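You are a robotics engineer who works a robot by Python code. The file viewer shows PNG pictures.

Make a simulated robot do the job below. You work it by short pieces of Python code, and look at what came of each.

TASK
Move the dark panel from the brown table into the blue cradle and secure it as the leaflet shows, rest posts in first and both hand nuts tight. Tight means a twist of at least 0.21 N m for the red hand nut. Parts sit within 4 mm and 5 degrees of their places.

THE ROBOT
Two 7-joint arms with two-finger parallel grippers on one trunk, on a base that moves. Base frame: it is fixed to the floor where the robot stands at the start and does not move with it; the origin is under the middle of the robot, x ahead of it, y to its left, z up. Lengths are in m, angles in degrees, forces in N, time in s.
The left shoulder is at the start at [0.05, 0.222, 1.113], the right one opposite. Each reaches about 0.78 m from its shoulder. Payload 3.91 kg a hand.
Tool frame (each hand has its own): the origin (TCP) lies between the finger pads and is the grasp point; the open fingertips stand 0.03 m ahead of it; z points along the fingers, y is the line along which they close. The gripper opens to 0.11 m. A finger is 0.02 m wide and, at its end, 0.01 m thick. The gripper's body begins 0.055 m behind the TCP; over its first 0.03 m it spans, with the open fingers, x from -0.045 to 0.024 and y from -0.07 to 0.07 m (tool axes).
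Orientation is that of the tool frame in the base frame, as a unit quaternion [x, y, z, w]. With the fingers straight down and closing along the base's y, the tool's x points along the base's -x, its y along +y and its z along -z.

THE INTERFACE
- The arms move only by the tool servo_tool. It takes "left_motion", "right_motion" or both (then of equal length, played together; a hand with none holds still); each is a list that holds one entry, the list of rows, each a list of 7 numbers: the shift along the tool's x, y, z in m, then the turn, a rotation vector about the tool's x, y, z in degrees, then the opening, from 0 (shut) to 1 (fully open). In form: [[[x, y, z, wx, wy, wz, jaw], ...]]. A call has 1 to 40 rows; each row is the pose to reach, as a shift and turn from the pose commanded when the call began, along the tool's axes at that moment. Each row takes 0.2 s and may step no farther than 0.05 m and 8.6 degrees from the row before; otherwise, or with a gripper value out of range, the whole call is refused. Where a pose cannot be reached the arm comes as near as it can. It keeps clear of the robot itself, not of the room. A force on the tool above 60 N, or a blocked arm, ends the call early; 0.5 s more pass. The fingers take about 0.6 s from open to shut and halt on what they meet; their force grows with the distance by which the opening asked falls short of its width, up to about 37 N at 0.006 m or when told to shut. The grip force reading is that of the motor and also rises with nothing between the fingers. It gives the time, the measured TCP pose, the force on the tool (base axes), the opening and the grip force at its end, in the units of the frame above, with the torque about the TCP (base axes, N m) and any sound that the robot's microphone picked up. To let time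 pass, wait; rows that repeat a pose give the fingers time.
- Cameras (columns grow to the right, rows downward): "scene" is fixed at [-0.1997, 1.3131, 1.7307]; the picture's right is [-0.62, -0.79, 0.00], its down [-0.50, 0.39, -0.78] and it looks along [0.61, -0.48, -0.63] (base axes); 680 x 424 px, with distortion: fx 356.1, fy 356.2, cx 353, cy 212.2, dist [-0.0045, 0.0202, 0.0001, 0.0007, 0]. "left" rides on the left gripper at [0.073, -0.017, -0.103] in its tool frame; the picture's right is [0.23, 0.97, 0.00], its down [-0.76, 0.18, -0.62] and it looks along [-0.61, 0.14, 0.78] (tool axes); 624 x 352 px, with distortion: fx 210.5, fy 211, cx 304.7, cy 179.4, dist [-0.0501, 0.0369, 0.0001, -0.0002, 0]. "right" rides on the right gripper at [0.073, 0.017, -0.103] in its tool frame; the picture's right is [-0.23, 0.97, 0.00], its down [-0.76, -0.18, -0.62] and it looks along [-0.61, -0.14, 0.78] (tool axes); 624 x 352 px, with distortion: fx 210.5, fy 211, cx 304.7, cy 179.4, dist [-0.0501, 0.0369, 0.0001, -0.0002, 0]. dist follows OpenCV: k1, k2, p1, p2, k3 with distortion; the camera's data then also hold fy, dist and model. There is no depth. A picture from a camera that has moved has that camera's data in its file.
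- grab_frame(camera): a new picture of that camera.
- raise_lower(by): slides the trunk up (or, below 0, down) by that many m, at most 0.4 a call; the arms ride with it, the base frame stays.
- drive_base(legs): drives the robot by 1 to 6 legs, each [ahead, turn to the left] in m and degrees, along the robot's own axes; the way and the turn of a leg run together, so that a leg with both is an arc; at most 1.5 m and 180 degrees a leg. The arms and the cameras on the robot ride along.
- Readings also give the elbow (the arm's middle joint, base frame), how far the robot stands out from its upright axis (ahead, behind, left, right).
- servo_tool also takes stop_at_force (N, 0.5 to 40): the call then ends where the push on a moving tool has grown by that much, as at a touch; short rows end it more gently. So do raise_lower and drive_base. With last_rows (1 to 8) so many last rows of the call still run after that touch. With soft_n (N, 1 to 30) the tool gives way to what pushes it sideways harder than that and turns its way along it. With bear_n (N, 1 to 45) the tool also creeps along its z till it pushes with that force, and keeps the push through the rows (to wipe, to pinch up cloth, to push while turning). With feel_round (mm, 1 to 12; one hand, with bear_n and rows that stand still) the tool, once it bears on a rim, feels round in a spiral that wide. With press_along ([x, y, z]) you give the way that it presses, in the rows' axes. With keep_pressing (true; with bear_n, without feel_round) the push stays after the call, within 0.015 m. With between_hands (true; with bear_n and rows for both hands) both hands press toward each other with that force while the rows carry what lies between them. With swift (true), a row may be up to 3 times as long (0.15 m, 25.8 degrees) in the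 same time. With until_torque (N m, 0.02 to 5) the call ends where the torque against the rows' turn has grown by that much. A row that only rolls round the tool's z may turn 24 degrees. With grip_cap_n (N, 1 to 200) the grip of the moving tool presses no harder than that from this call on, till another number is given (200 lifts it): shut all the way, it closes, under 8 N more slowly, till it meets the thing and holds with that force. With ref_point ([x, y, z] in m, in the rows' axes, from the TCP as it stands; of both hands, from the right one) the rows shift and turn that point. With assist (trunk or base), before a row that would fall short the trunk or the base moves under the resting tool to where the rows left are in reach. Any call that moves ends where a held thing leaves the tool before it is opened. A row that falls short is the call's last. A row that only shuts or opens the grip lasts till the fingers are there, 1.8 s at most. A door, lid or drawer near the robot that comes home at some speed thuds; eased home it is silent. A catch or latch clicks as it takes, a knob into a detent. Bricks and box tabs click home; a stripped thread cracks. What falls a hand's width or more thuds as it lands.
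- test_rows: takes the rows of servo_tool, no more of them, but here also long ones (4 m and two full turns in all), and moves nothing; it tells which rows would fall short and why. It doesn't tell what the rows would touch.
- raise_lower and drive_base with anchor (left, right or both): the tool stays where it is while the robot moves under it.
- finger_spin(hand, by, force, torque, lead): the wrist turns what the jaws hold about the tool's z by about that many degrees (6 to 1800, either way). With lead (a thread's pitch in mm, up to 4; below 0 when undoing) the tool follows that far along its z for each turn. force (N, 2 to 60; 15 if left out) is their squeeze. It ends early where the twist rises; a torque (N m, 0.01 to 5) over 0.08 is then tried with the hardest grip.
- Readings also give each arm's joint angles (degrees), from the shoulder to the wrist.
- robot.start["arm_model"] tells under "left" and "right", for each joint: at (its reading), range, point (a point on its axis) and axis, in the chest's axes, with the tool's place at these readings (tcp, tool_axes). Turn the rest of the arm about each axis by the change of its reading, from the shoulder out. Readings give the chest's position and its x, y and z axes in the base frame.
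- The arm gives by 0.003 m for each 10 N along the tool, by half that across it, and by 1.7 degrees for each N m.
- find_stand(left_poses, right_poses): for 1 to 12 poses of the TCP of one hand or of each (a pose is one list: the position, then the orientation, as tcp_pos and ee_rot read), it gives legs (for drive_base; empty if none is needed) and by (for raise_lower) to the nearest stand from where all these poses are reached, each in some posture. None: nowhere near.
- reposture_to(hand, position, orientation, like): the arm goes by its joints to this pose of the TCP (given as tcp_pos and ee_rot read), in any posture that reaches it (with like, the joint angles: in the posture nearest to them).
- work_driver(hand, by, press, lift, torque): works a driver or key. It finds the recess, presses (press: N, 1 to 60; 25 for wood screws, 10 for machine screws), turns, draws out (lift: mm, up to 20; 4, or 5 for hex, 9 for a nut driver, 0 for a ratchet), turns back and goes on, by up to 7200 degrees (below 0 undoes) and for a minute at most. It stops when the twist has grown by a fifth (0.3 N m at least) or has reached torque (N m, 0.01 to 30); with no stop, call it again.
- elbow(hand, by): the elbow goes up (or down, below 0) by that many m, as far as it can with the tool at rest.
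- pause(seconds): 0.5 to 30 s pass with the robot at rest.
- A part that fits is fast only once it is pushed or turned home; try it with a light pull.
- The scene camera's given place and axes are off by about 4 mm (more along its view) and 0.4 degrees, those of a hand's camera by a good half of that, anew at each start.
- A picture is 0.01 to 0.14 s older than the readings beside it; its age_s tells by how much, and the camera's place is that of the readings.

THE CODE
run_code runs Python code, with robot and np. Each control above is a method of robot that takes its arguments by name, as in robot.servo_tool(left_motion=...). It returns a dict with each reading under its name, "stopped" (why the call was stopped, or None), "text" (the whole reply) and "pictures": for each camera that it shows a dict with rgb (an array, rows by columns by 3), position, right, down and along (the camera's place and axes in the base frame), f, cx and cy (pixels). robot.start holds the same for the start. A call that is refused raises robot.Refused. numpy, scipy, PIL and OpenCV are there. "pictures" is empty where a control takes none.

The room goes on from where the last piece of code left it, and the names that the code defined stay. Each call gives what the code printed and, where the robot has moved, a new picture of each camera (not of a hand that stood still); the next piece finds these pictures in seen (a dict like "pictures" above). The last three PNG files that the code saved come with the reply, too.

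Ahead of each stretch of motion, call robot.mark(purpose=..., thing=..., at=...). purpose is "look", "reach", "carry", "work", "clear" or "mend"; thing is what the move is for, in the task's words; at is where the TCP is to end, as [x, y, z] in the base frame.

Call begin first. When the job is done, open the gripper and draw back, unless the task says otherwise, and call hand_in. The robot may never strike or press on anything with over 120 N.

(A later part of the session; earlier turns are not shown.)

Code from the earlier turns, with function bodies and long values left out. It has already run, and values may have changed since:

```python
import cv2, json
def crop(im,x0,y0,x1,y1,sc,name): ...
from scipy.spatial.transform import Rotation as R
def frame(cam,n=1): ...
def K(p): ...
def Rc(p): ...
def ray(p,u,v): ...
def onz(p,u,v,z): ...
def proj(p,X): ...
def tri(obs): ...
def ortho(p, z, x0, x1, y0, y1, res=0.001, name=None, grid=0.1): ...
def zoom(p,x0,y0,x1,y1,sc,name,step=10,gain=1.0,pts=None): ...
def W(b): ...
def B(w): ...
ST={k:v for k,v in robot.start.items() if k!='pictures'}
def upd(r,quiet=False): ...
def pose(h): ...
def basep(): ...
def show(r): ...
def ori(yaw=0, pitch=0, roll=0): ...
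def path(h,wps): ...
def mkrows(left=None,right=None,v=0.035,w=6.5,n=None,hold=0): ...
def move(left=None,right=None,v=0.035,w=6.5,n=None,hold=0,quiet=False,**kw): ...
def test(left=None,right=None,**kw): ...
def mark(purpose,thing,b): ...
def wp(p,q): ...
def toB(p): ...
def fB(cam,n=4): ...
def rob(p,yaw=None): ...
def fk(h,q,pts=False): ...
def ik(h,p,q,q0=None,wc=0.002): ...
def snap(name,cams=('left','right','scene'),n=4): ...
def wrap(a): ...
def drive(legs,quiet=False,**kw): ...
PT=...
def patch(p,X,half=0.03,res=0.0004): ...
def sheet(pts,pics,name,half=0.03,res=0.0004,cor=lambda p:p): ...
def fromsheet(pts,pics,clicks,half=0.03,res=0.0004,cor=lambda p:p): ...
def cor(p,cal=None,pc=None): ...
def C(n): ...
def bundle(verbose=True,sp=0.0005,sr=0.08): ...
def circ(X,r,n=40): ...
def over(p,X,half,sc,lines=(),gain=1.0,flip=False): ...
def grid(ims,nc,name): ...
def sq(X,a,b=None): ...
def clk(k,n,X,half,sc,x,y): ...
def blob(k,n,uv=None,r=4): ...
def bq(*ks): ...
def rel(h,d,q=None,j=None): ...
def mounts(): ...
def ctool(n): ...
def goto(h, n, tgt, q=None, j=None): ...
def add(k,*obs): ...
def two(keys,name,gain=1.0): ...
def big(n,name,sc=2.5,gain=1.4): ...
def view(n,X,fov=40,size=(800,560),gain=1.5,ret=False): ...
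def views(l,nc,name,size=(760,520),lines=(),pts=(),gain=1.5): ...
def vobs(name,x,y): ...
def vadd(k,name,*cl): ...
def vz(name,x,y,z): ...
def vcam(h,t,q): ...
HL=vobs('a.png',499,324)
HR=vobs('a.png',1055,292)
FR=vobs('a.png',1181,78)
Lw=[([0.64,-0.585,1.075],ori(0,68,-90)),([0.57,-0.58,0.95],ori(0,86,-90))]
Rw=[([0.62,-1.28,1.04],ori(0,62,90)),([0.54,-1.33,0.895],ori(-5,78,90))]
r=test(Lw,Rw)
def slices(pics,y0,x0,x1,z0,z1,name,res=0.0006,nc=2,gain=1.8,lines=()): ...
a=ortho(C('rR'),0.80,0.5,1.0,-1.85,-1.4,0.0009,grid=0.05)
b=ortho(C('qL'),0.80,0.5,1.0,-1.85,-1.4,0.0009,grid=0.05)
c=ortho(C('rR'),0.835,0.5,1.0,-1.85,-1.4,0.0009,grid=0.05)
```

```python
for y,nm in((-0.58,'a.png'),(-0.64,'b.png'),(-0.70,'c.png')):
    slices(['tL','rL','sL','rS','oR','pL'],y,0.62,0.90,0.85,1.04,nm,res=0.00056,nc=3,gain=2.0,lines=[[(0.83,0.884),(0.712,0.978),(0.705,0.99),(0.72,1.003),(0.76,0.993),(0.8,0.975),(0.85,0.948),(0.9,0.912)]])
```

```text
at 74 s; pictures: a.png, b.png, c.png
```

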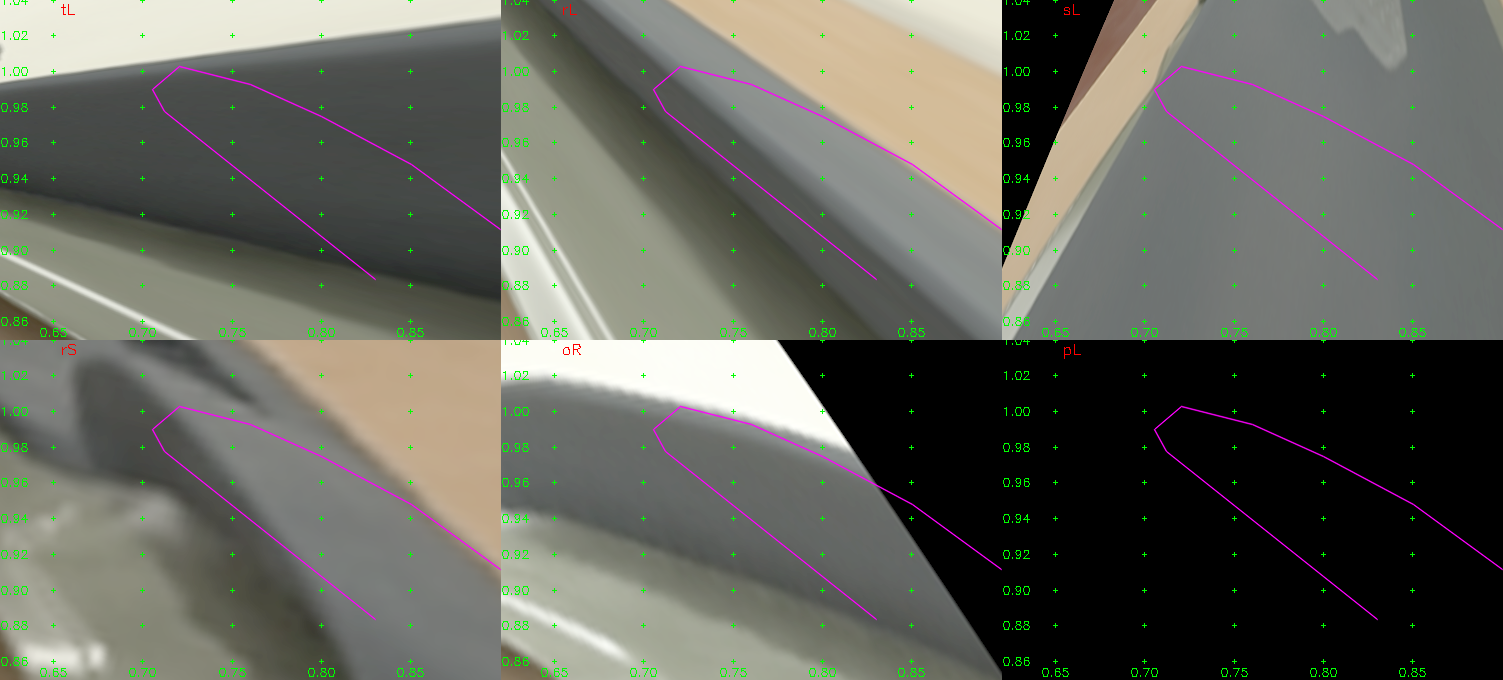

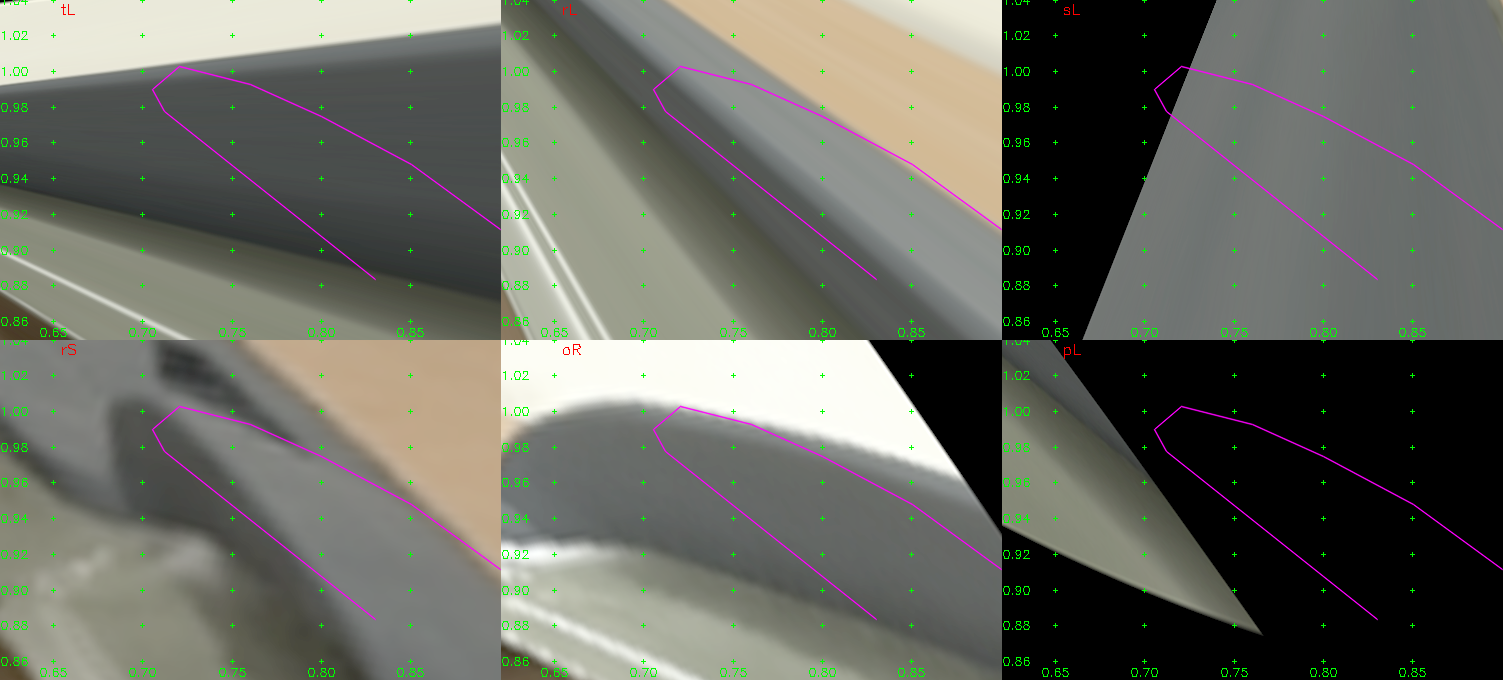

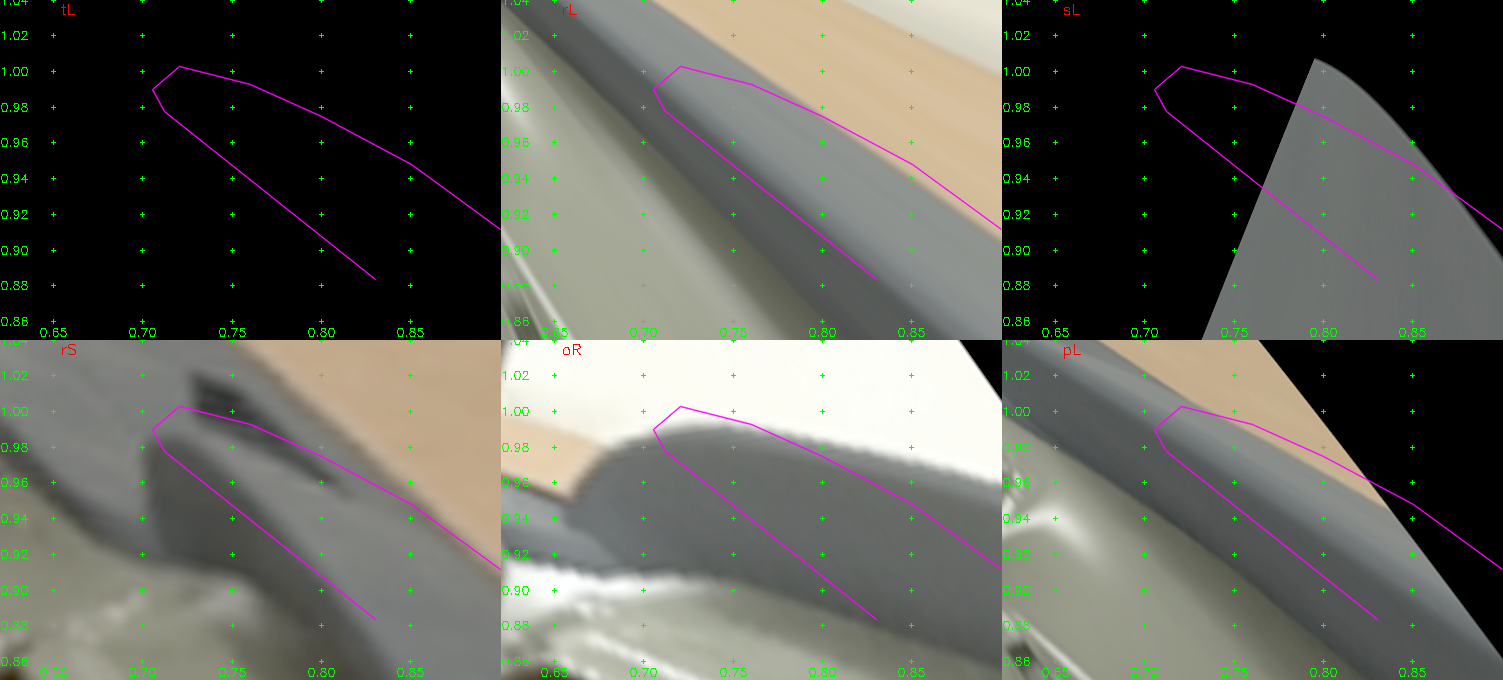

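```python
p=C('0L'); t,q=ctool('0L')
def tool_on(u,v,ax,val):
    o=q.inv().apply(p['position']-t); d=q.inv().apply(ray(p,u,v)); return o+d*(val-o[ax])/d[ax]
print('cap',tool_on(131,191,2,-0.055),tool_on(458,239,2,-0.055),tool_on(78,250,0,0.024),tool_on(502,298,0,0.024),'carr',tool_on(113,181,0,0.014),tool_on(92,204,0,0.014),tool_on(64,231,0,0.014),'fing',tool_on(179,133,0,0.01),tool_on(127,180,0,0.01))
SX=np.array([0.305,-1.17,0])
def eq(pb): return rob(np.array(pb)-SX)
hd=basep()[2]
Lw=[(eq([0.61,-0.63,1.12]),ori(hd,75,-90))]; Rw=[(eq([0.70,-1.72,1.0]),ori(hd+45,78,90))]
test(Lw,Rw)
Lw+=[(eq([0.63,-0.60,0.99]),ori(hd,75,-90)),(eq([0.745,-0.60,0.96]),ori(hd,75,-90)),(eq([0.745,-0.60,1.06]),ori(hd,75,-90))]
Rw+=[(eq([0.705,-1.715,0.86]),ori(hd+45,78,90)),(eq([0.74,-1.68,0.85]),ori(hd+45,78,90)),(eq([0.74,-1.68,0.95]),ori(hd+45,78,90))]
test(Lw,Rw)
for h,ws in(('left',Lw),('right',Rw)):
    x=ST[h+'_joint angles']
    for pb,qq in ws:
        pc=R.from_euler('z',-hd,degrees=True).apply(pb-B(ST['chest position'])); x,e,a=ik(h,pc,R.from_euler('z',-hd,degrees=True)*qq,x); print(h,x.round(0),round(e,4),fk(h,x,True)[3].round(3))
```

```text
cap [ 0.0212 -0.0571 -0.055 ] [ 0.0229  0.0538 -0.055 ] [ 0.024  -0.0537 -0.0757] [ 0.024   0.0531 -0.0755] carr [ 0.014  -0.0702 -0.0454] [ 0.014  -0.0688 -0.0561] [ 0.014  -0.0679 -0.0657] fing [ 0.01   -0.0694 -0.0002] [ 0.01   -0.0702 -0.04  ]
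every row is in reach
right hand would fall short: row 13, 14, 15, 16, 17, 18, 19 (row 13: joint 7 at its end (1 is at the shoulder); short by 0.009 m and 1.0 degrees; another posture of the arm reaches the last pose; with assist the robot looks for a place from which the rows are in reach)
left [ -22.   46.   81.  119.  -93.   75. -105.] 0.0 [-0.019  0.449 -0.181]
left [ -21.   32.   68.  110.  -94.   64. -128.] 0.0 [-0.031  0.396 -0.228]
left [ -17.   47.   42.   97.  -96.   41. -124.] 0.0 [ 0.008  0.449 -0.189]
left [ -14.   56.   49.  101. -100.   51. -110.] 0.0 [ 0.026  0.478 -0.152]
right [   1.   58.   40.   66.  -59.   91. -163.] 0.0 [ 0.067 -0.482 -0.145]
right [  12.   38.   50.   59.  -90.  102. -172.] 0.0122 [ 0.111 -0.417 -0.217]
right [  14.   35.   44.   62.  -90.   96. -172.] 0.0094 [ 0.122 -0.403 -0.226]
right [   6.   50.   32.   69.  -66.   86. -165.] 0.0 [ 0.087 -0.458 -0.179]
at 74 s; pictures: scene
```

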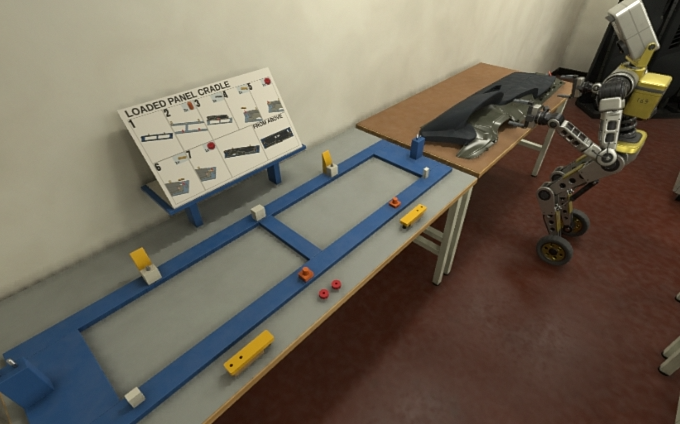

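```python
Lw=[([0.52,-0.52,1.03],ori(hd,82,-90),0.9),(eq([0.61,-0.62,1.12]),ori(hd,75,-90),0.9)]
Rw=[([0.53,-1.35,0.97],ori(hd-5,78,90),0.8),([0.55,-1.42,1.07],ori(hd-10,78,90),0.65)]
r=test(Lw,Rw)
mark('reach','dark panel',Lw[-1][0])
move(Lw,Rw)
pb=eq([0.69,-1.72,1.06]); qq=ori(hd+45,78,90)
pc=R.from_euler('z',-hd,degrees=True).apply(pb-B(ST['chest position'])); x,e,a=ik('right',pc,R.from_euler('z',-hd,degrees=True)*qq,[20,60,0,66,120,-90,15]); print(x,e,fk('right',x,True)[3])
t=wp(pb,qq); mark('reach','dark panel',pb)
try:
    upd(robot.reposture_to(hand='right',position=t[:3],orientation=t[3:],like=[float(v) for v in x]))
except robot.Refused as ex: print('refused',ex)
```

```text
left hand would fall short: row 3, 4 (row 3: joint 4 at its end (1 is at the shoulder); short by 0.022 m and 1.0 degrees; another posture of the arm reaches the last pose; with assist the robot looks for a place from which the rows are in reach)
t 75.3 stopped: None base [ 0.1679 -0.9161 -0.1621] chestz 1.1147 out [0.407, 0.293, 0.412, 0.466]
  left [ 0.5393 -0.5488  0.9963] z [ 0.994 -0.003 -0.106] y [-0.106  0.004 -0.994] F [ 0.2  0.8 -0.4] T [-0.   -0.01 -0.01] w 0.1018 g 0.0
      q [-24.5, 17.3, 38.5, 143.9, -132.3, 44.3, -99.2] elb [ 0.118 -0.593  0.853]
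  right [ 0.5279 -1.3418  0.9535] z [ 0.974 -0.088 -0.209] y [ 0.208 -0.018  0.978] F [-0.1  0.2  0.2] T [-0.03 -0.   -0.01] w 0.0935 g 0.0
      q [-34.0, 24.0, 42.3, 135.8, -130.5, 36.7, -95.8] elb [ 0.079 -1.271  0.888]
  * left hand out of reach, approached as far as the arm can row 3 (row 3: joint 4 at its end (1 is at the shoulder); short by 0.022 m and 1.0 degrees)
  * left joints allow a turn about the tool's z of [120.0, -80.0]
  * right joints allow a turn about the tool's z of [130.0, -120.0]
[ -1.407   63.2476  44.083   70.0664 123.8117 -91.48    24.6924] 5.570699986689708e-06 [ 0.0614 -0.4942 -0.1218]
t 81.5 stopped: None base [ 0.1678 -0.9161 -0.1621] chestz 1.1146 out [0.42, 0.293, 0.412, 0.739]
  left [ 0.5393 -0.5488  0.9961] z [ 0.994 -0.002 -0.105] y [-0.105  0.002 -0.994] F [ 0.6 -0.7  0. ] T [ 0.   -0.04  0.04] w 0.1018 g 0.0
      q [-24.5, 17.3, 38.5, 143.9, -132.3, 44.3, -99.2] elb [ 0.119 -0.595  0.852]
  right [ 0.5517 -1.4662  1.06  ] z [ 0.693  0.69  -0.208] y [0.147 0.147 0.978] F [-0.1  0.9  0.4] T [-0.02  0.02  0.01] w 0.0935 g 0.0
      q [-4.4, 64.5, 44.3, 70.2, 126.4, -90.0, 23.6] elb [ 0.221 -1.413  0.998]
at 82 s; pictures: scene, right, left
```

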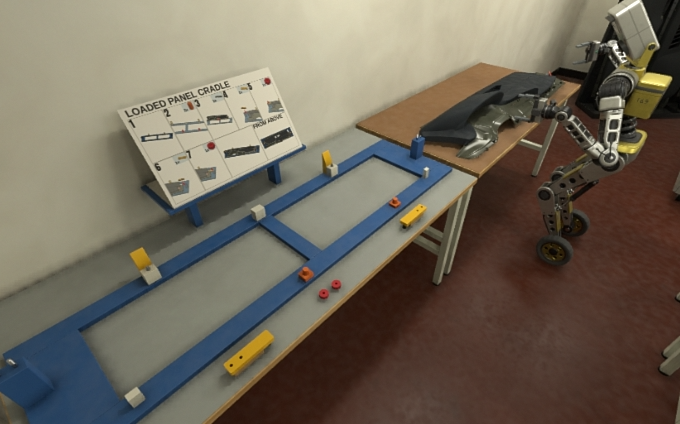

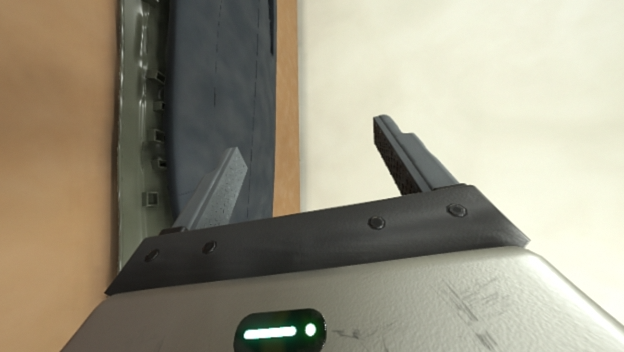

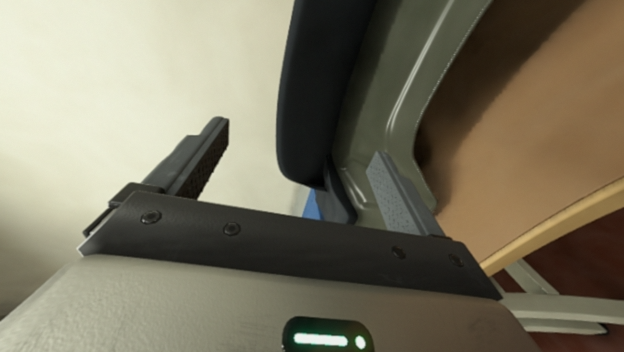

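```python
snap('u',('left','right'))
def go(left=None,right=None,**kw):
    r=robot.test_rows(**mkrows(left,right,**{k:v for k,v in kw.items() if k in('v','w','n')}))
    if 'every row' not in r['text']: raise RuntimeError(r['text'])
    return move(left,right,**kw)
Lw=[([0.53,-0.48,1.04],ori(hd,80,-90),0.95),(eq([0.61,-0.61,1.125]),ori(hd,75,-90),1.0)]
mark('reach','dark panel',Lw[-1][0])
go(Lw)
```

```text
t 83.6 stopped: None base [ 0.1679 -0.9161 -0.1621] chestz 1.1146 out [0.42, 0.293, 0.605, 0.739]
  left [ 0.4777 -0.3572  1.1253] z [ 0.967 -0.012 -0.256] y [-0.256 -0.001 -0.967] F [-0.3  0.2  0.2] T [0.03 0.01 0.01] w 0.1088 g 0.1
      q [-26.0, 48.5, 82.1, 114.3, -89.4, 72.4, -107.6] elb [ 0.142 -0.455  0.951]
  right [ 0.5508 -1.467   1.0598] z [ 0.693  0.69  -0.208] y [0.147 0.147 0.978] F [0.1 0.1 0.2] T [-0.01  0.02  0.  ] w 0.0935 g 0.0
      q [-4.4, 64.5, 44.3, 70.1, 126.3, -90.0, 23.5] elb [ 0.221 -1.413  0.998]
  * left joints allow a turn about the tool's z of [60.0, -280.0]
at 84 s; pictures: scene, left
```

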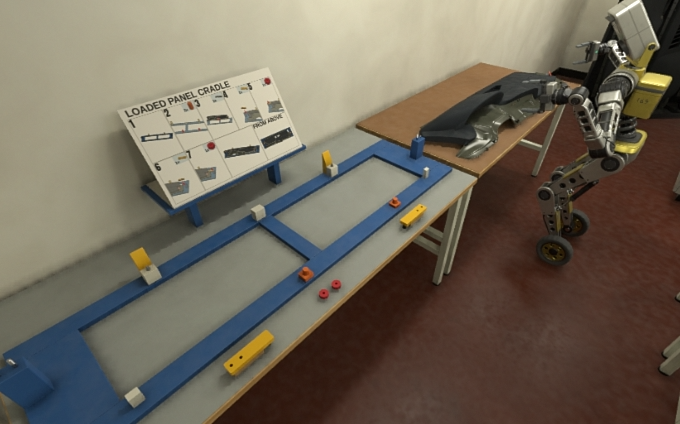

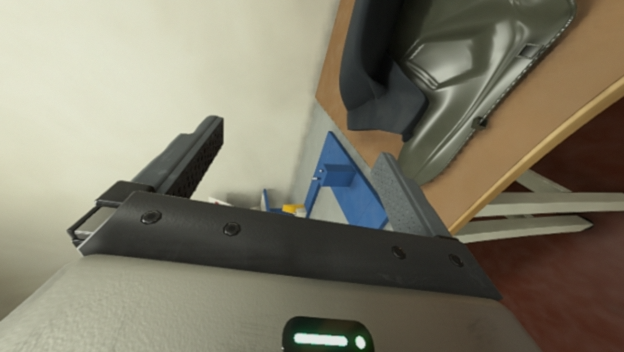

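```python
snap('v',('left',))
r=upd(robot.elbow(hand='left',by=0.12))
if ST['left_elbow'][2]>1.04:
    b=basep(); d=SX[:2]-b[:2]; ang=np.degrees(np.arctan2(d[1],d[0]))
    mark('reach','dark panel',[0.61,-0.61,1.125])
    r=drive([[0,wrap(ang-b[2])],[np.linalg.norm(d)*0.99,0]],True); snap('w',('left','right'))
    if not r['stopped']:
        r=drive([[0,-basep()[2]]]); snap('x')
```

```text
t 85.0 stopped: None base [ 0.1678 -0.9162 -0.1621] chestz 1.1148 out [0.42, 0.293, 0.607, 0.74]
  left [ 0.4781 -0.3568  1.125 ] z [ 0.967 -0.011 -0.255] y [-0.255 -0.002 -0.967] F [-0.7 -0.9  0. ] T [-0.01  0.04  0.01] w 0.1088 g 0.1
      q [-66.0, 49.3, 94.6, 114.3, -69.9, 45.8, -113.1] elb [ 0.056 -0.456  1.045]
  right [ 0.5507 -1.4671  1.0601] z [ 0.694  0.69  -0.207] y [0.144 0.148 0.978] F [-0.2 -1.3 -0.3] T [-0.03  0.01 -0.01] w 0.0935 g 0.0
      q [-4.4, 64.5, 44.3, 70.1, 126.3, -90.0, 23.5] elb [ 0.222 -1.412  1.001]
  * left hand out of reach, approached as far as the arm can row 1
drive None [  0.2971  -1.1617 -62.4225] [0.4979, -1.0902, -52.3]
t 93.1 stopped: None base [ 0.2971 -1.1617 -0.2149] chestz 1.1153 out [0.42, 0.293, 0.607, 0.74]
  left [ 0.606  -0.6037  1.1236] z [ 0.966 -0.009 -0.257] y [-0.257 -0.002 -0.966] F [ 0.5 -0.1  0.5] T [0.01 0.03 0.01] w 0.1088 g 0.1
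      q [-65.6, 49.2, 94.4, 114.2, -70.0, 46.0, -113.2] elb [ 0.188 -0.703  1.043]
  right [ 0.6787 -1.7139  1.0595] z [ 0.696  0.687 -0.207] y [0.146 0.147 0.978] F [-0.2  0.7  0.1] T [ 0.01  0.03 -0.03] w 0.0935 g 0.0
      q [-4.3, 64.5, 44.3, 70.0, 126.2, -90.1, 23.5] elb [ 0.352 -1.66   0.998]
at 93 s; pictures: scene, right, left
```

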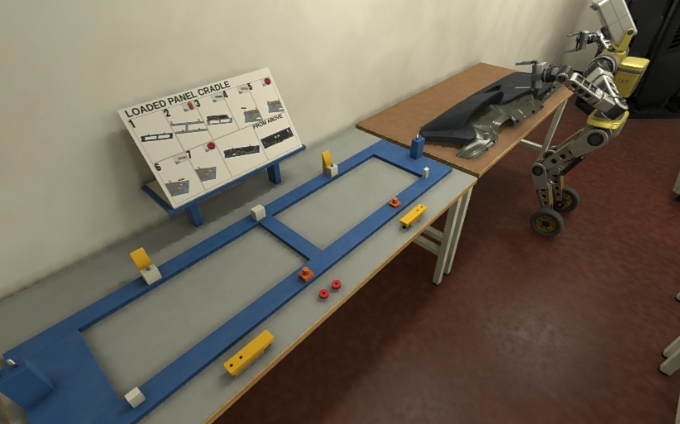

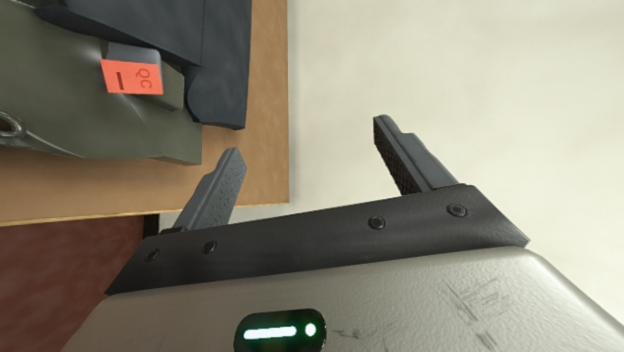

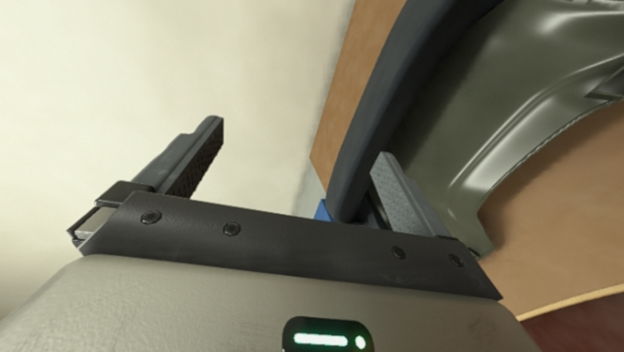

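```python
views([('xR',[0.74,-1.65,0.83],60),('rR',[0.74,-1.65,0.83],24),('qL',[0.74,-1.65,0.83],24),('pR',[0.74,-1.65,0.83],12)],2,'a.png',pts=['P_olBR','P_wing','P_ring','P_tag','P_padBR','P_olFR'])
slices(['tL','rL','xL','uL','oR','vL'],-0.60,0.62,0.90,0.85,1.04,'b.png',res=0.00056,nc=3,gain=2.0,lines=[[(0.778,0.899),(0.712,0.978),(0.705,0.99),(0.72,1.003),(0.76,0.993),(0.8,0.975),(0.85,0.948),(0.9,0.912)]])
```

```text
at 93 s; pictures: a.png, b.png
```

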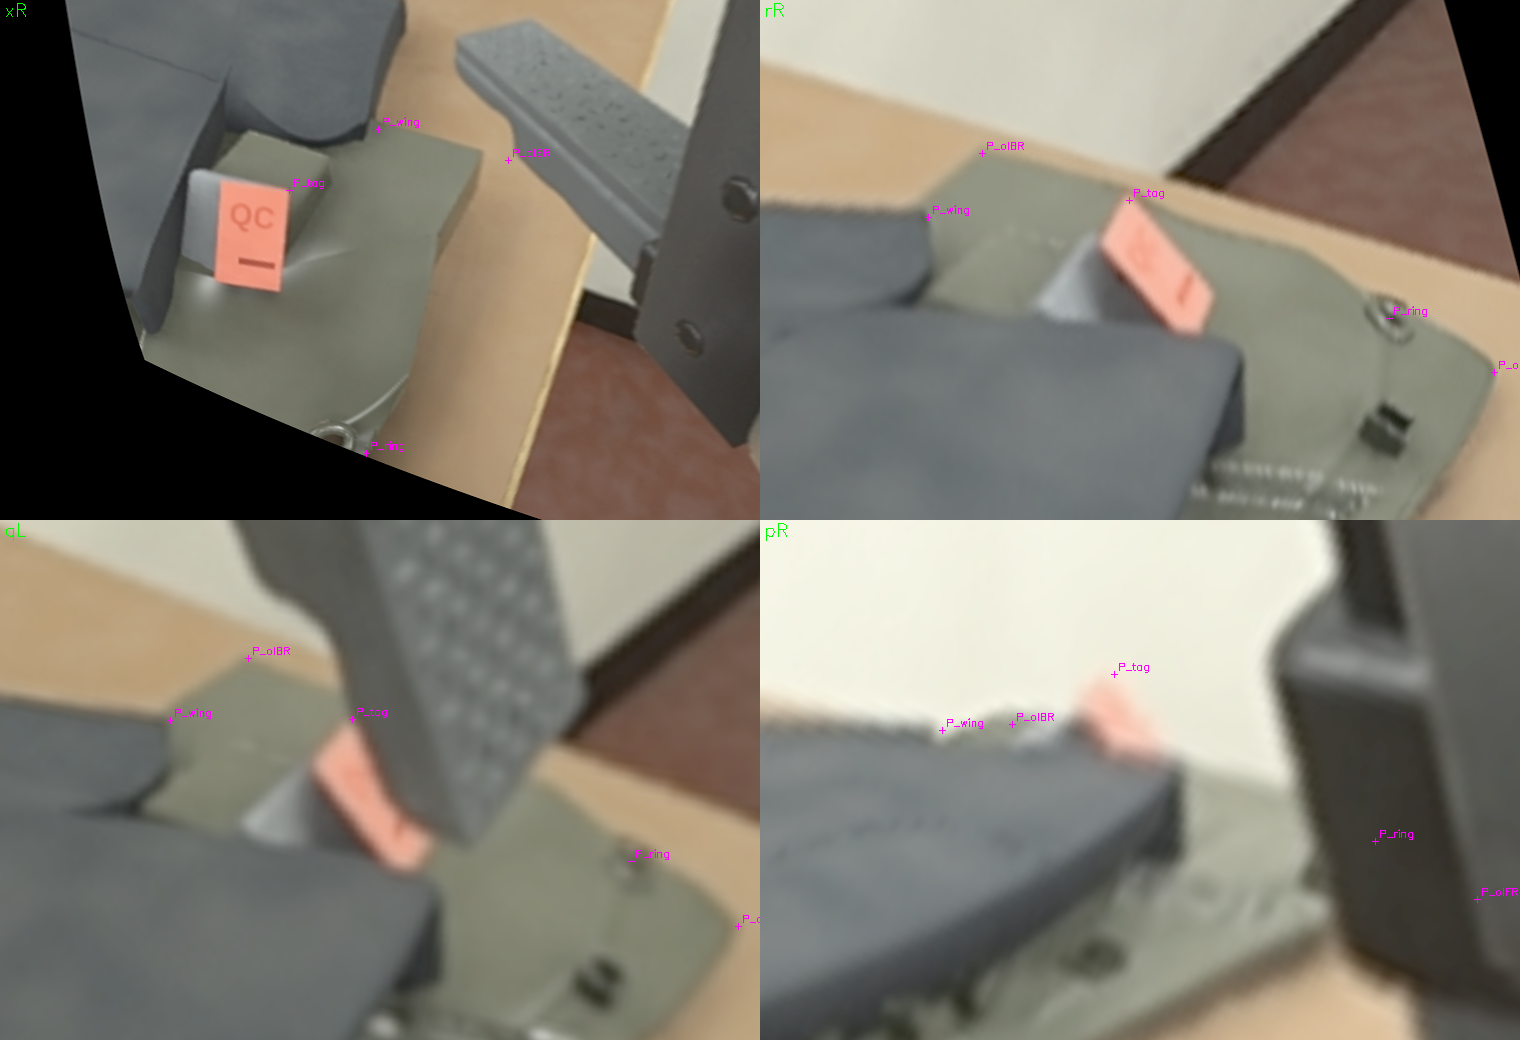

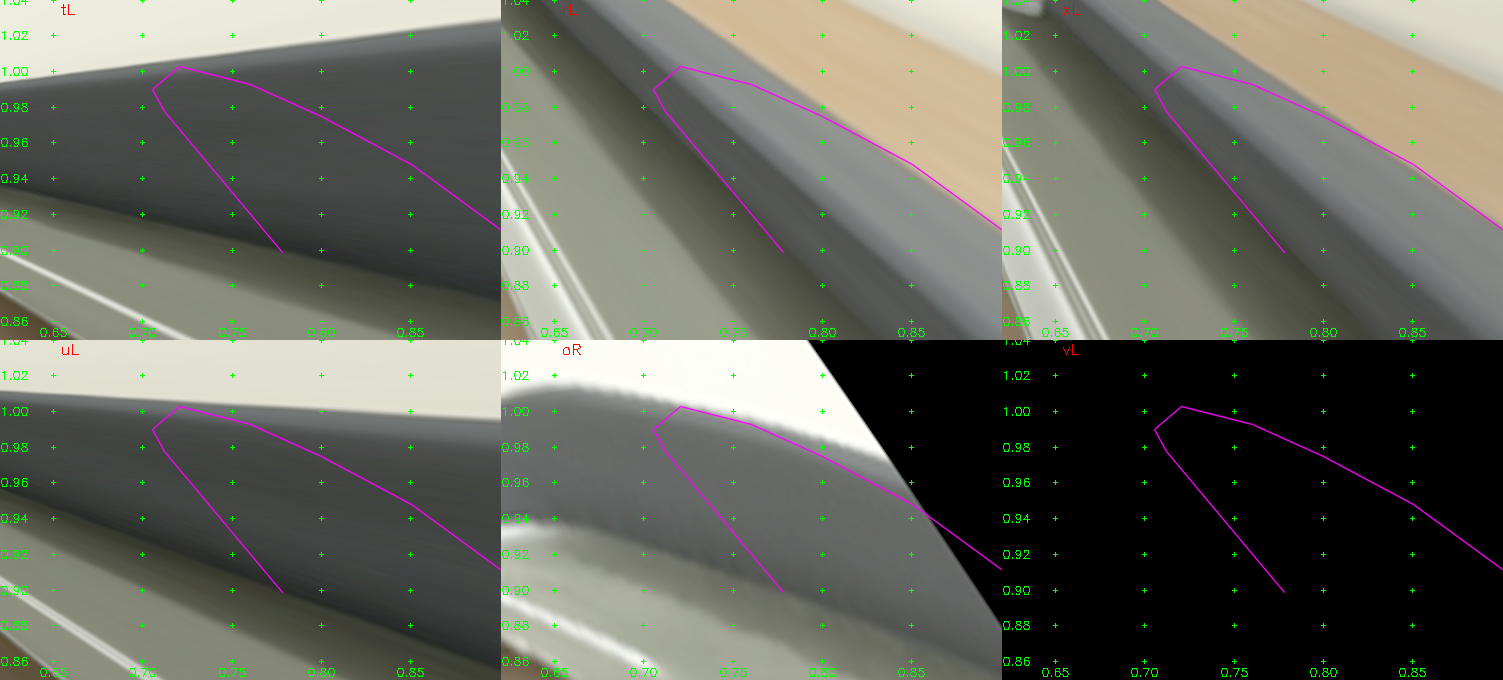

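```python
A='a.png'
vadd('P_olBR',A,(483,151)); vadd('P_tag',A,(290,190)); vadd('P_ring',A,(328,442))
vadd('P_tag2',A,(221,181),(1101,244),(313,766)); vadd('P_tag3',A,(279,292),(1215,296))
def epi(name,xy,curve):
    # intersect ray with a curve clicked in another view
    best=None
    cs=np.array(curve,float); cc=np.vstack([np.linspace(a,b,20) for a,b in zip(cs[:-1],cs[1:])])
    n,u,v=vobs(name,*xy)
    for c in cc:
        n2,u2,v2=vobs(name,*c); X,e=tri([(C(n),u,v),(C(n2),u2,v2)]); s=np.abs(e).sum()
        if best is None or s<best[0]: best=(s,X,c)
    return best
edge=[(985,151),(1120,190),(1160,215),(1215,236),(1270,243),(1310,256),(1350,283),(1410,312),(1480,352),(1495,370)]
for xy in[(436,237),(432,270),(424,310),(412,345),(410,375),(395,410),(375,445)]: print(xy,epi(A,xy,edge))
print('table edge',vz(A,585,260,0.80),vz(A,512,500,0.80))
bq('P_olBR','P_tag','P_tag2','P_tag3','P_ring')
```

```text
P_olBR [ 0.8251 -1.6746  0.8398] [(0.24, 0.16), (-0.17, -0.28), (0.0, 0.04)]
P_tag [ 0.7244 -1.6137  0.8814] [(0.01, 0.25), (0.5, -0.39), (0.08, 0.28)]
P_ring [ 0.6462 -1.6677  0.8257] [(0.25, 0.05), (-0.72, -0.49), (0.97, 0.24)]
P_tag2 [ 0.7165 -1.5833  0.8828] [(0.94, 0.29), (-0.27, -0.52), (0.07, 0.08)]
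P_tag3 [ 0.6935 -1.6205  0.8475] [(0.69, 0.15), (-0.19, -0.23)]
(436, 237) (np.float64(0.38), array([ 0.7576, -1.6728,  0.8405]), array([1128.4211,  195.2632]))
(432, 270) (np.float64(0.43000000000000005), array([ 0.7433, -1.6767,  0.8327]), array([1165.7895,  217.2105]))
(424, 310) (np.float64(0.4600000000000001), array([ 0.7229, -1.6809,  0.8281]), array([1217.8947,  236.3684]))
(412, 345) (np.float64(0.05), array([ 0.7014, -1.6834,  0.8304]), array([1272.1053,  243.6842]))
(410, 375) (np.float64(0.33), array([ 0.6885, -1.6878,  0.8268]), array([1307.8947,  255.3158]))
(395, 410) (np.float64(0.6900000000000001), array([ 0.6729, -1.6873,  0.8214]), array([1343.6842,  278.7368]))
(375, 445) (np.float64(0.5700000000000001), array([ 0.6553, -1.6854,  0.819 ]), array([1384.7368,  299.7895]))
table edge [ 0.8071 -1.7461  0.8   ] [ 0.6635 -1.748   0.8   ]
  big P_olFR qL [-0.15 -0.84]
  big studR rL [-0.09  0.98]
  big gR_tr rL [ 0.26 -0.85]
  big pinR nL [1.04 0.07]
cost 60.3918842446479 finger [0.0099 0.0009 0.0299]
left [ 0.9 -0.4  1.6] [ 0.07  0.27 -0.05] sd [0.3 0.6 0.8]
right [-0.3  0.7  1.6] [-0.05  0.01  0.14] sd [0.3 0.6 0.7]
P_olBR [ 0.8248 -1.6747  0.8398] [1.4 1.1 1.3]
P_ring [ 0.646  -1.6676  0.8254] [0.9 0.9 1.3]
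P_tag [ 0.7235 -1.614   0.8823] [1.  0.9 1. ]
P_tag2 [ 0.716  -1.5833  0.8825] [1.  0.9 1. ]
P_tag3 [ 0.6931 -1.6206  0.8473] [1.  0.9 1.1]
at 93 s; pictures: none, as the robot has not moved
```

```python
qL=ori(0,62,-90); qR=ori(45,82,90)
gL=np.array([0.740,-0.59,0.971]); zL=qL.apply([0,0,1])
wR=0.085; tipR=np.array([0.740,-1.654,0.8145]); gR=tipR-qR.apply([0,-wR/2,0.03]); zR=qR.apply([0,0,1]); print(gR)
preR=gR+[-0.03,-0.05,0.006]
Lw=[([0.63,-0.595,1.045],ori(0,66,-90),0.9),(gL-0.085*zL,qL,0.82)]
Rw=[(preR+[-0.003,0.0,0.07],qR,wR/0.11),(preR,qR,wR/0.11)]
mark('reach','dark panel',gL)
go(Lw,Rw,v=0.025); snap('y',('left','right'))
views([('yR',[0.73,-1.68,0.825],70),('yL',[0.74,-0.59,0.96],90)],2,'a.png',size=(760,700),gain=1.8,lines=[[[0.7576,-1.6728,0.8405],[0.7433,-1.6767,0.8327],[0.7229,-1.6809,0.8281],[0.7014,-1.6834,0.8304],[0.6885,-1.6878,0.8268]],[[x,-0.59,z] for x,z in[(0.778,0.899),(0.712,0.978),(0.705,0.99),(0.72,1.003),(0.76,0.993),(0.8,0.975)]]])
```

```text
[ 0.7232 -1.6708  0.8608]
t 95.4 stopped: None base [ 0.2971 -1.1616 -0.197 ] chestz 1.115 out [0.433, 0.293, 0.618, 0.741]
  left [ 0.6652 -0.5898  1.0125] z [ 0.885  0.002 -0.465] y [-0.465 -0.001 -0.885] F [ 0.3 -0.1 -0.3] T [0.   0.02 0.  ] w 0.0919 g 0.0
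      q [-44.8, 54.7, 67.6, 107.3, -91.3, 52.4, -109.2] elb [ 0.239 -0.688  0.999]
  right [ 0.697  -1.722   0.8645] z [ 0.701  0.7   -0.138] y [0.1   0.096 0.99 ] F [-0.1  0.7  0.5] T [-0.02  0.02  0.03] w 0.0836 g 0.1
      q [10.9, 52.5, 24.7, 39.7, 120.7, -95.2, -8.9] elb [ 0.397 -1.628  0.949]
  * left joints allow a turn about the tool's z of [60.0, -280.0]
  * right joints allow a turn about the tool's z of [190.0, -160.0]
at 95 s; pictures: scene, right, left, a.png
```

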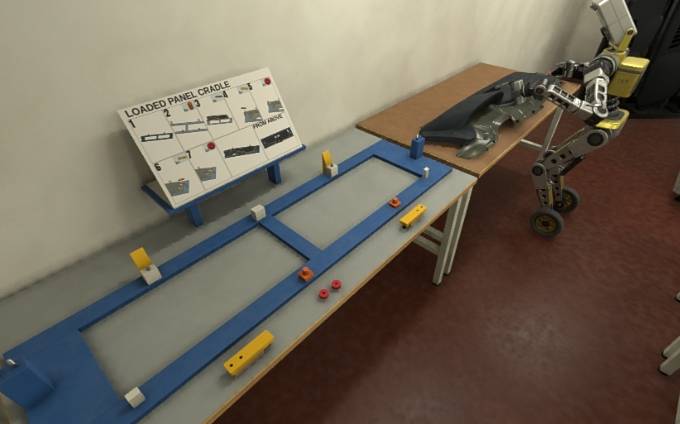

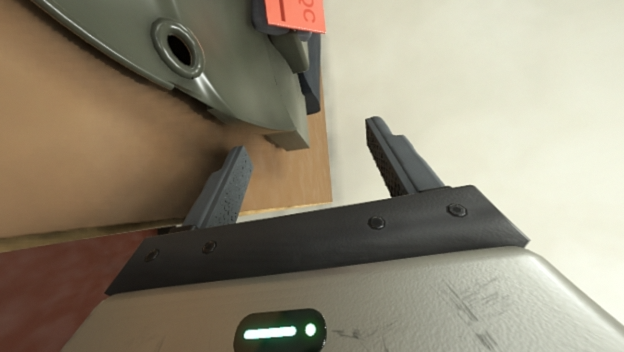

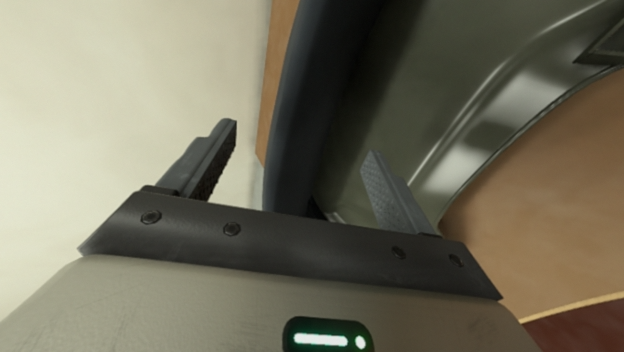

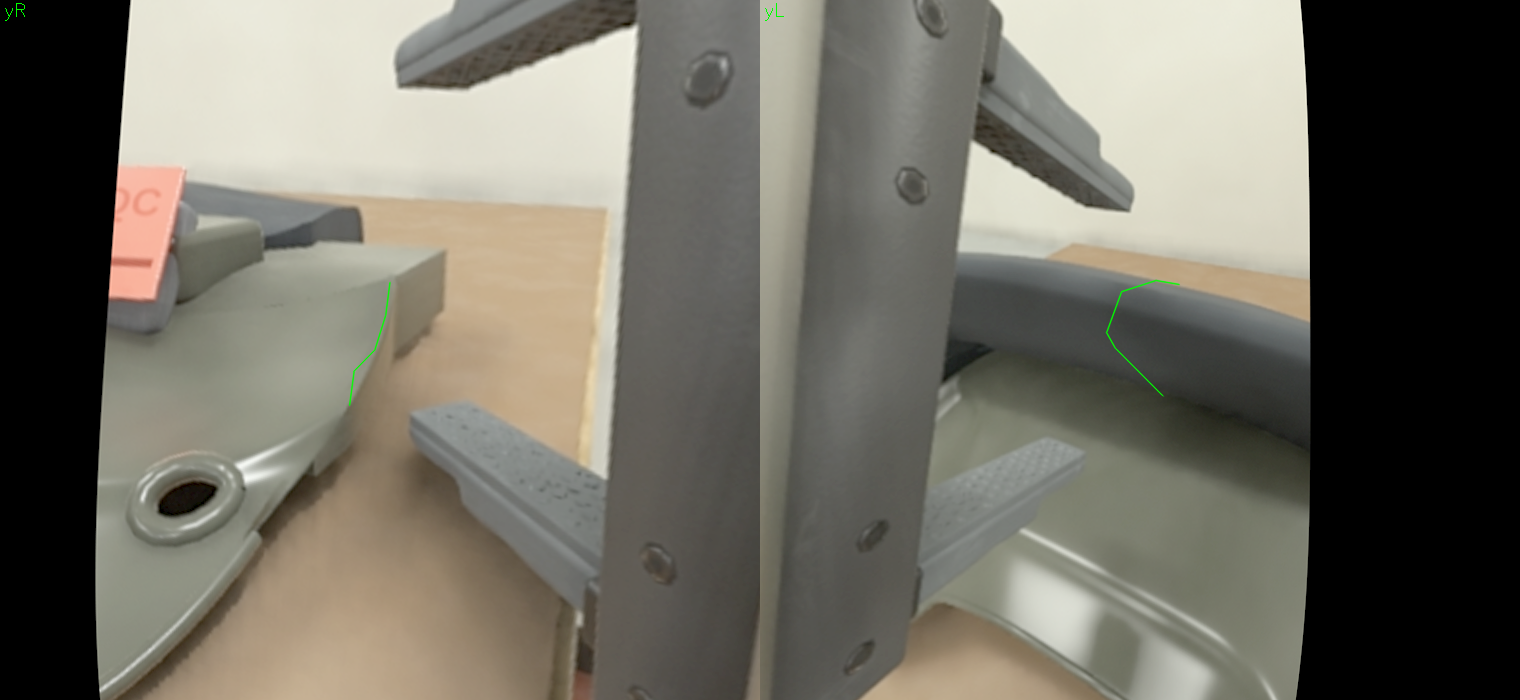

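```python
gR2=gR+[0.001,-0.003,-0.0005]
Lw=[(gL-0.06*zL,qL),(gL,qL)]
Rw=[([0.701,-1.712,gR2[2]],qR),(gR2,qR)]
r=go(Lw,Rw,v=0.008,stop_at_force=5); snap('z',('left','right'))
views([('zR',[0.73,-1.67,0.835],80),('zL',[0.76,-0.59,0.955],90)],2,'a.png',size=(760,700),gain=1.8)
```

```text
t 97.7 stopped: stopped in row 7 (right hand): the force on the tool changed by as much as was asked; the commanded pose now lies on the row's line, as far along as the tool got base [ 0.2972 -1.1618 -0.197 ] chestz 1.115 out [0.448, 0.293, 0.619, 0.726]
  left [ 0.6942 -0.5888  0.9921] z [ 0.882 -0.007 -0.471] y [-0.471 -0.004 -0.882] F [0.2 0.2 0.5] T [ 0.02 -0.02 -0.03] w 0.0919 g 0.2
      q [-42.6, 58.8, 60.1, 103.1, -91.7, 47.2, -109.3] elb [ 0.26  -0.677  1.007]
  right [ 0.6994 -1.7077  0.8622] z [ 0.703  0.697 -0.143] y [0.095 0.108 0.99 ] F [-0.1 -1.5  0.3] T [-0.06 -0.02 -0.03] w 0.0836 g 0.3
      q [6.8, 50.5, 26.9, 46.8, 120.8, -91.9, -6.9] elb [ 0.388 -1.62   0.935]
  * left joints allow a turn about the tool's z of [60.0, -280.0]
  * right joints allow a turn about the tool's z of [190.0, -160.0]
  * stopped in row 7 (right hand) the force on the tool changed by as much as was asked; the commanded pose now lies on the row's line, as far along as the tool got
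at 98 s; pictures: scene, right, left, a.png
```

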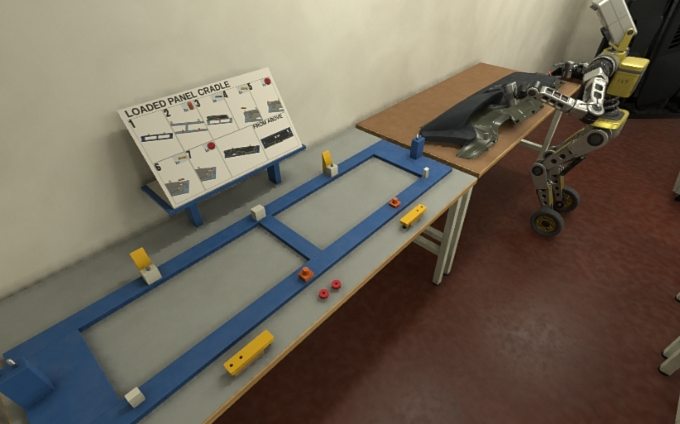

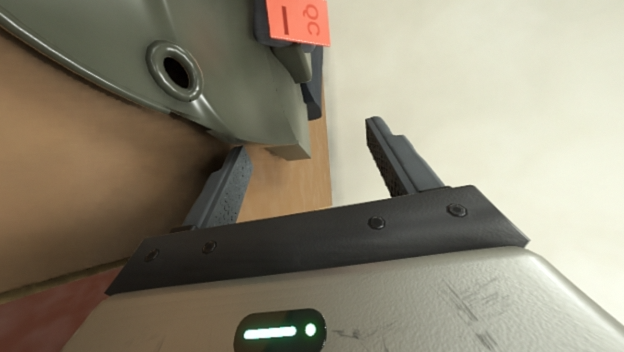

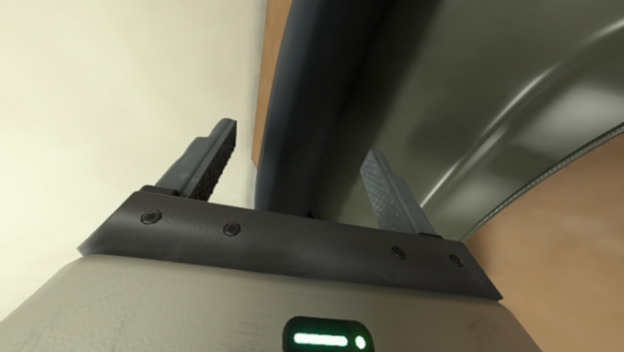

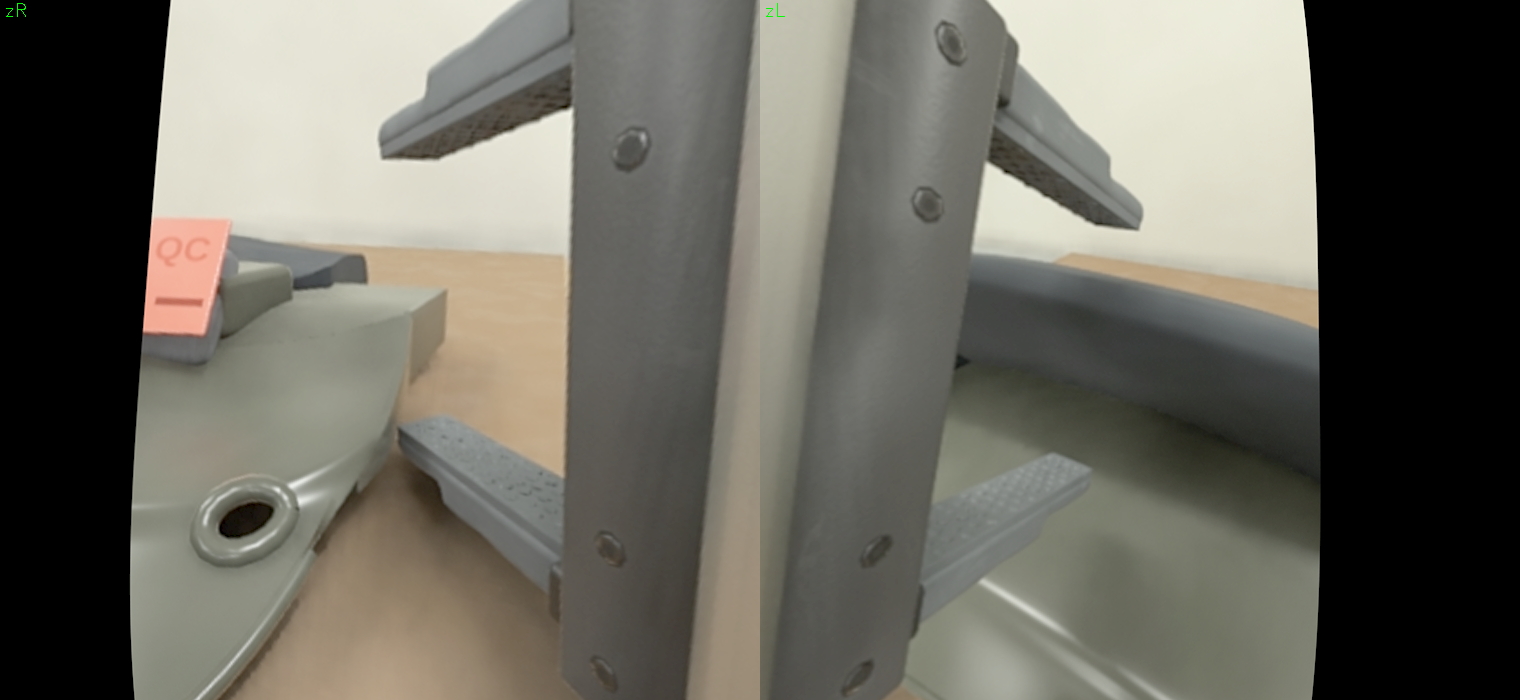

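```python
views([('zR',[0.72,-1.68,0.822],42),('yR',[0.72,-1.68,0.822],42),('xR',[0.73,-1.68,0.822],42)],2,'a.png',size=(760,600),gain=2.0,pts=['P_olBR','P_ring'])
slices(['zR','yR','xR'],-1.676,0.62,0.85,0.79,0.86,'b.png',res=0.0002,nc=1,gain=2.0)
t,q=ctool('zR'); print(t,[t+q.apply([sx*0.01,-0.0418,0.03]) for sx in(1,-1)])
print(tri([(C('xR'),289,202),(C('yR'),331.5,201),(C('sR'),384,173),(C('qL'),516,195)]))
```

```text
[ 0.7004 -1.7065  0.8625] [array([ 0.7104, -1.683 ,  0.8168]), array([ 0.7246, -1.6971,  0.817 ])]
(array([ 1.3069, -1.7466,  0.7974]), [array([0.06, 0.03]), array([ 0.16, -0.23]), array([ 0.18, -0.34]), array([-0.86, -0.09])])
at 98 s; pictures: a.png, b.png
```

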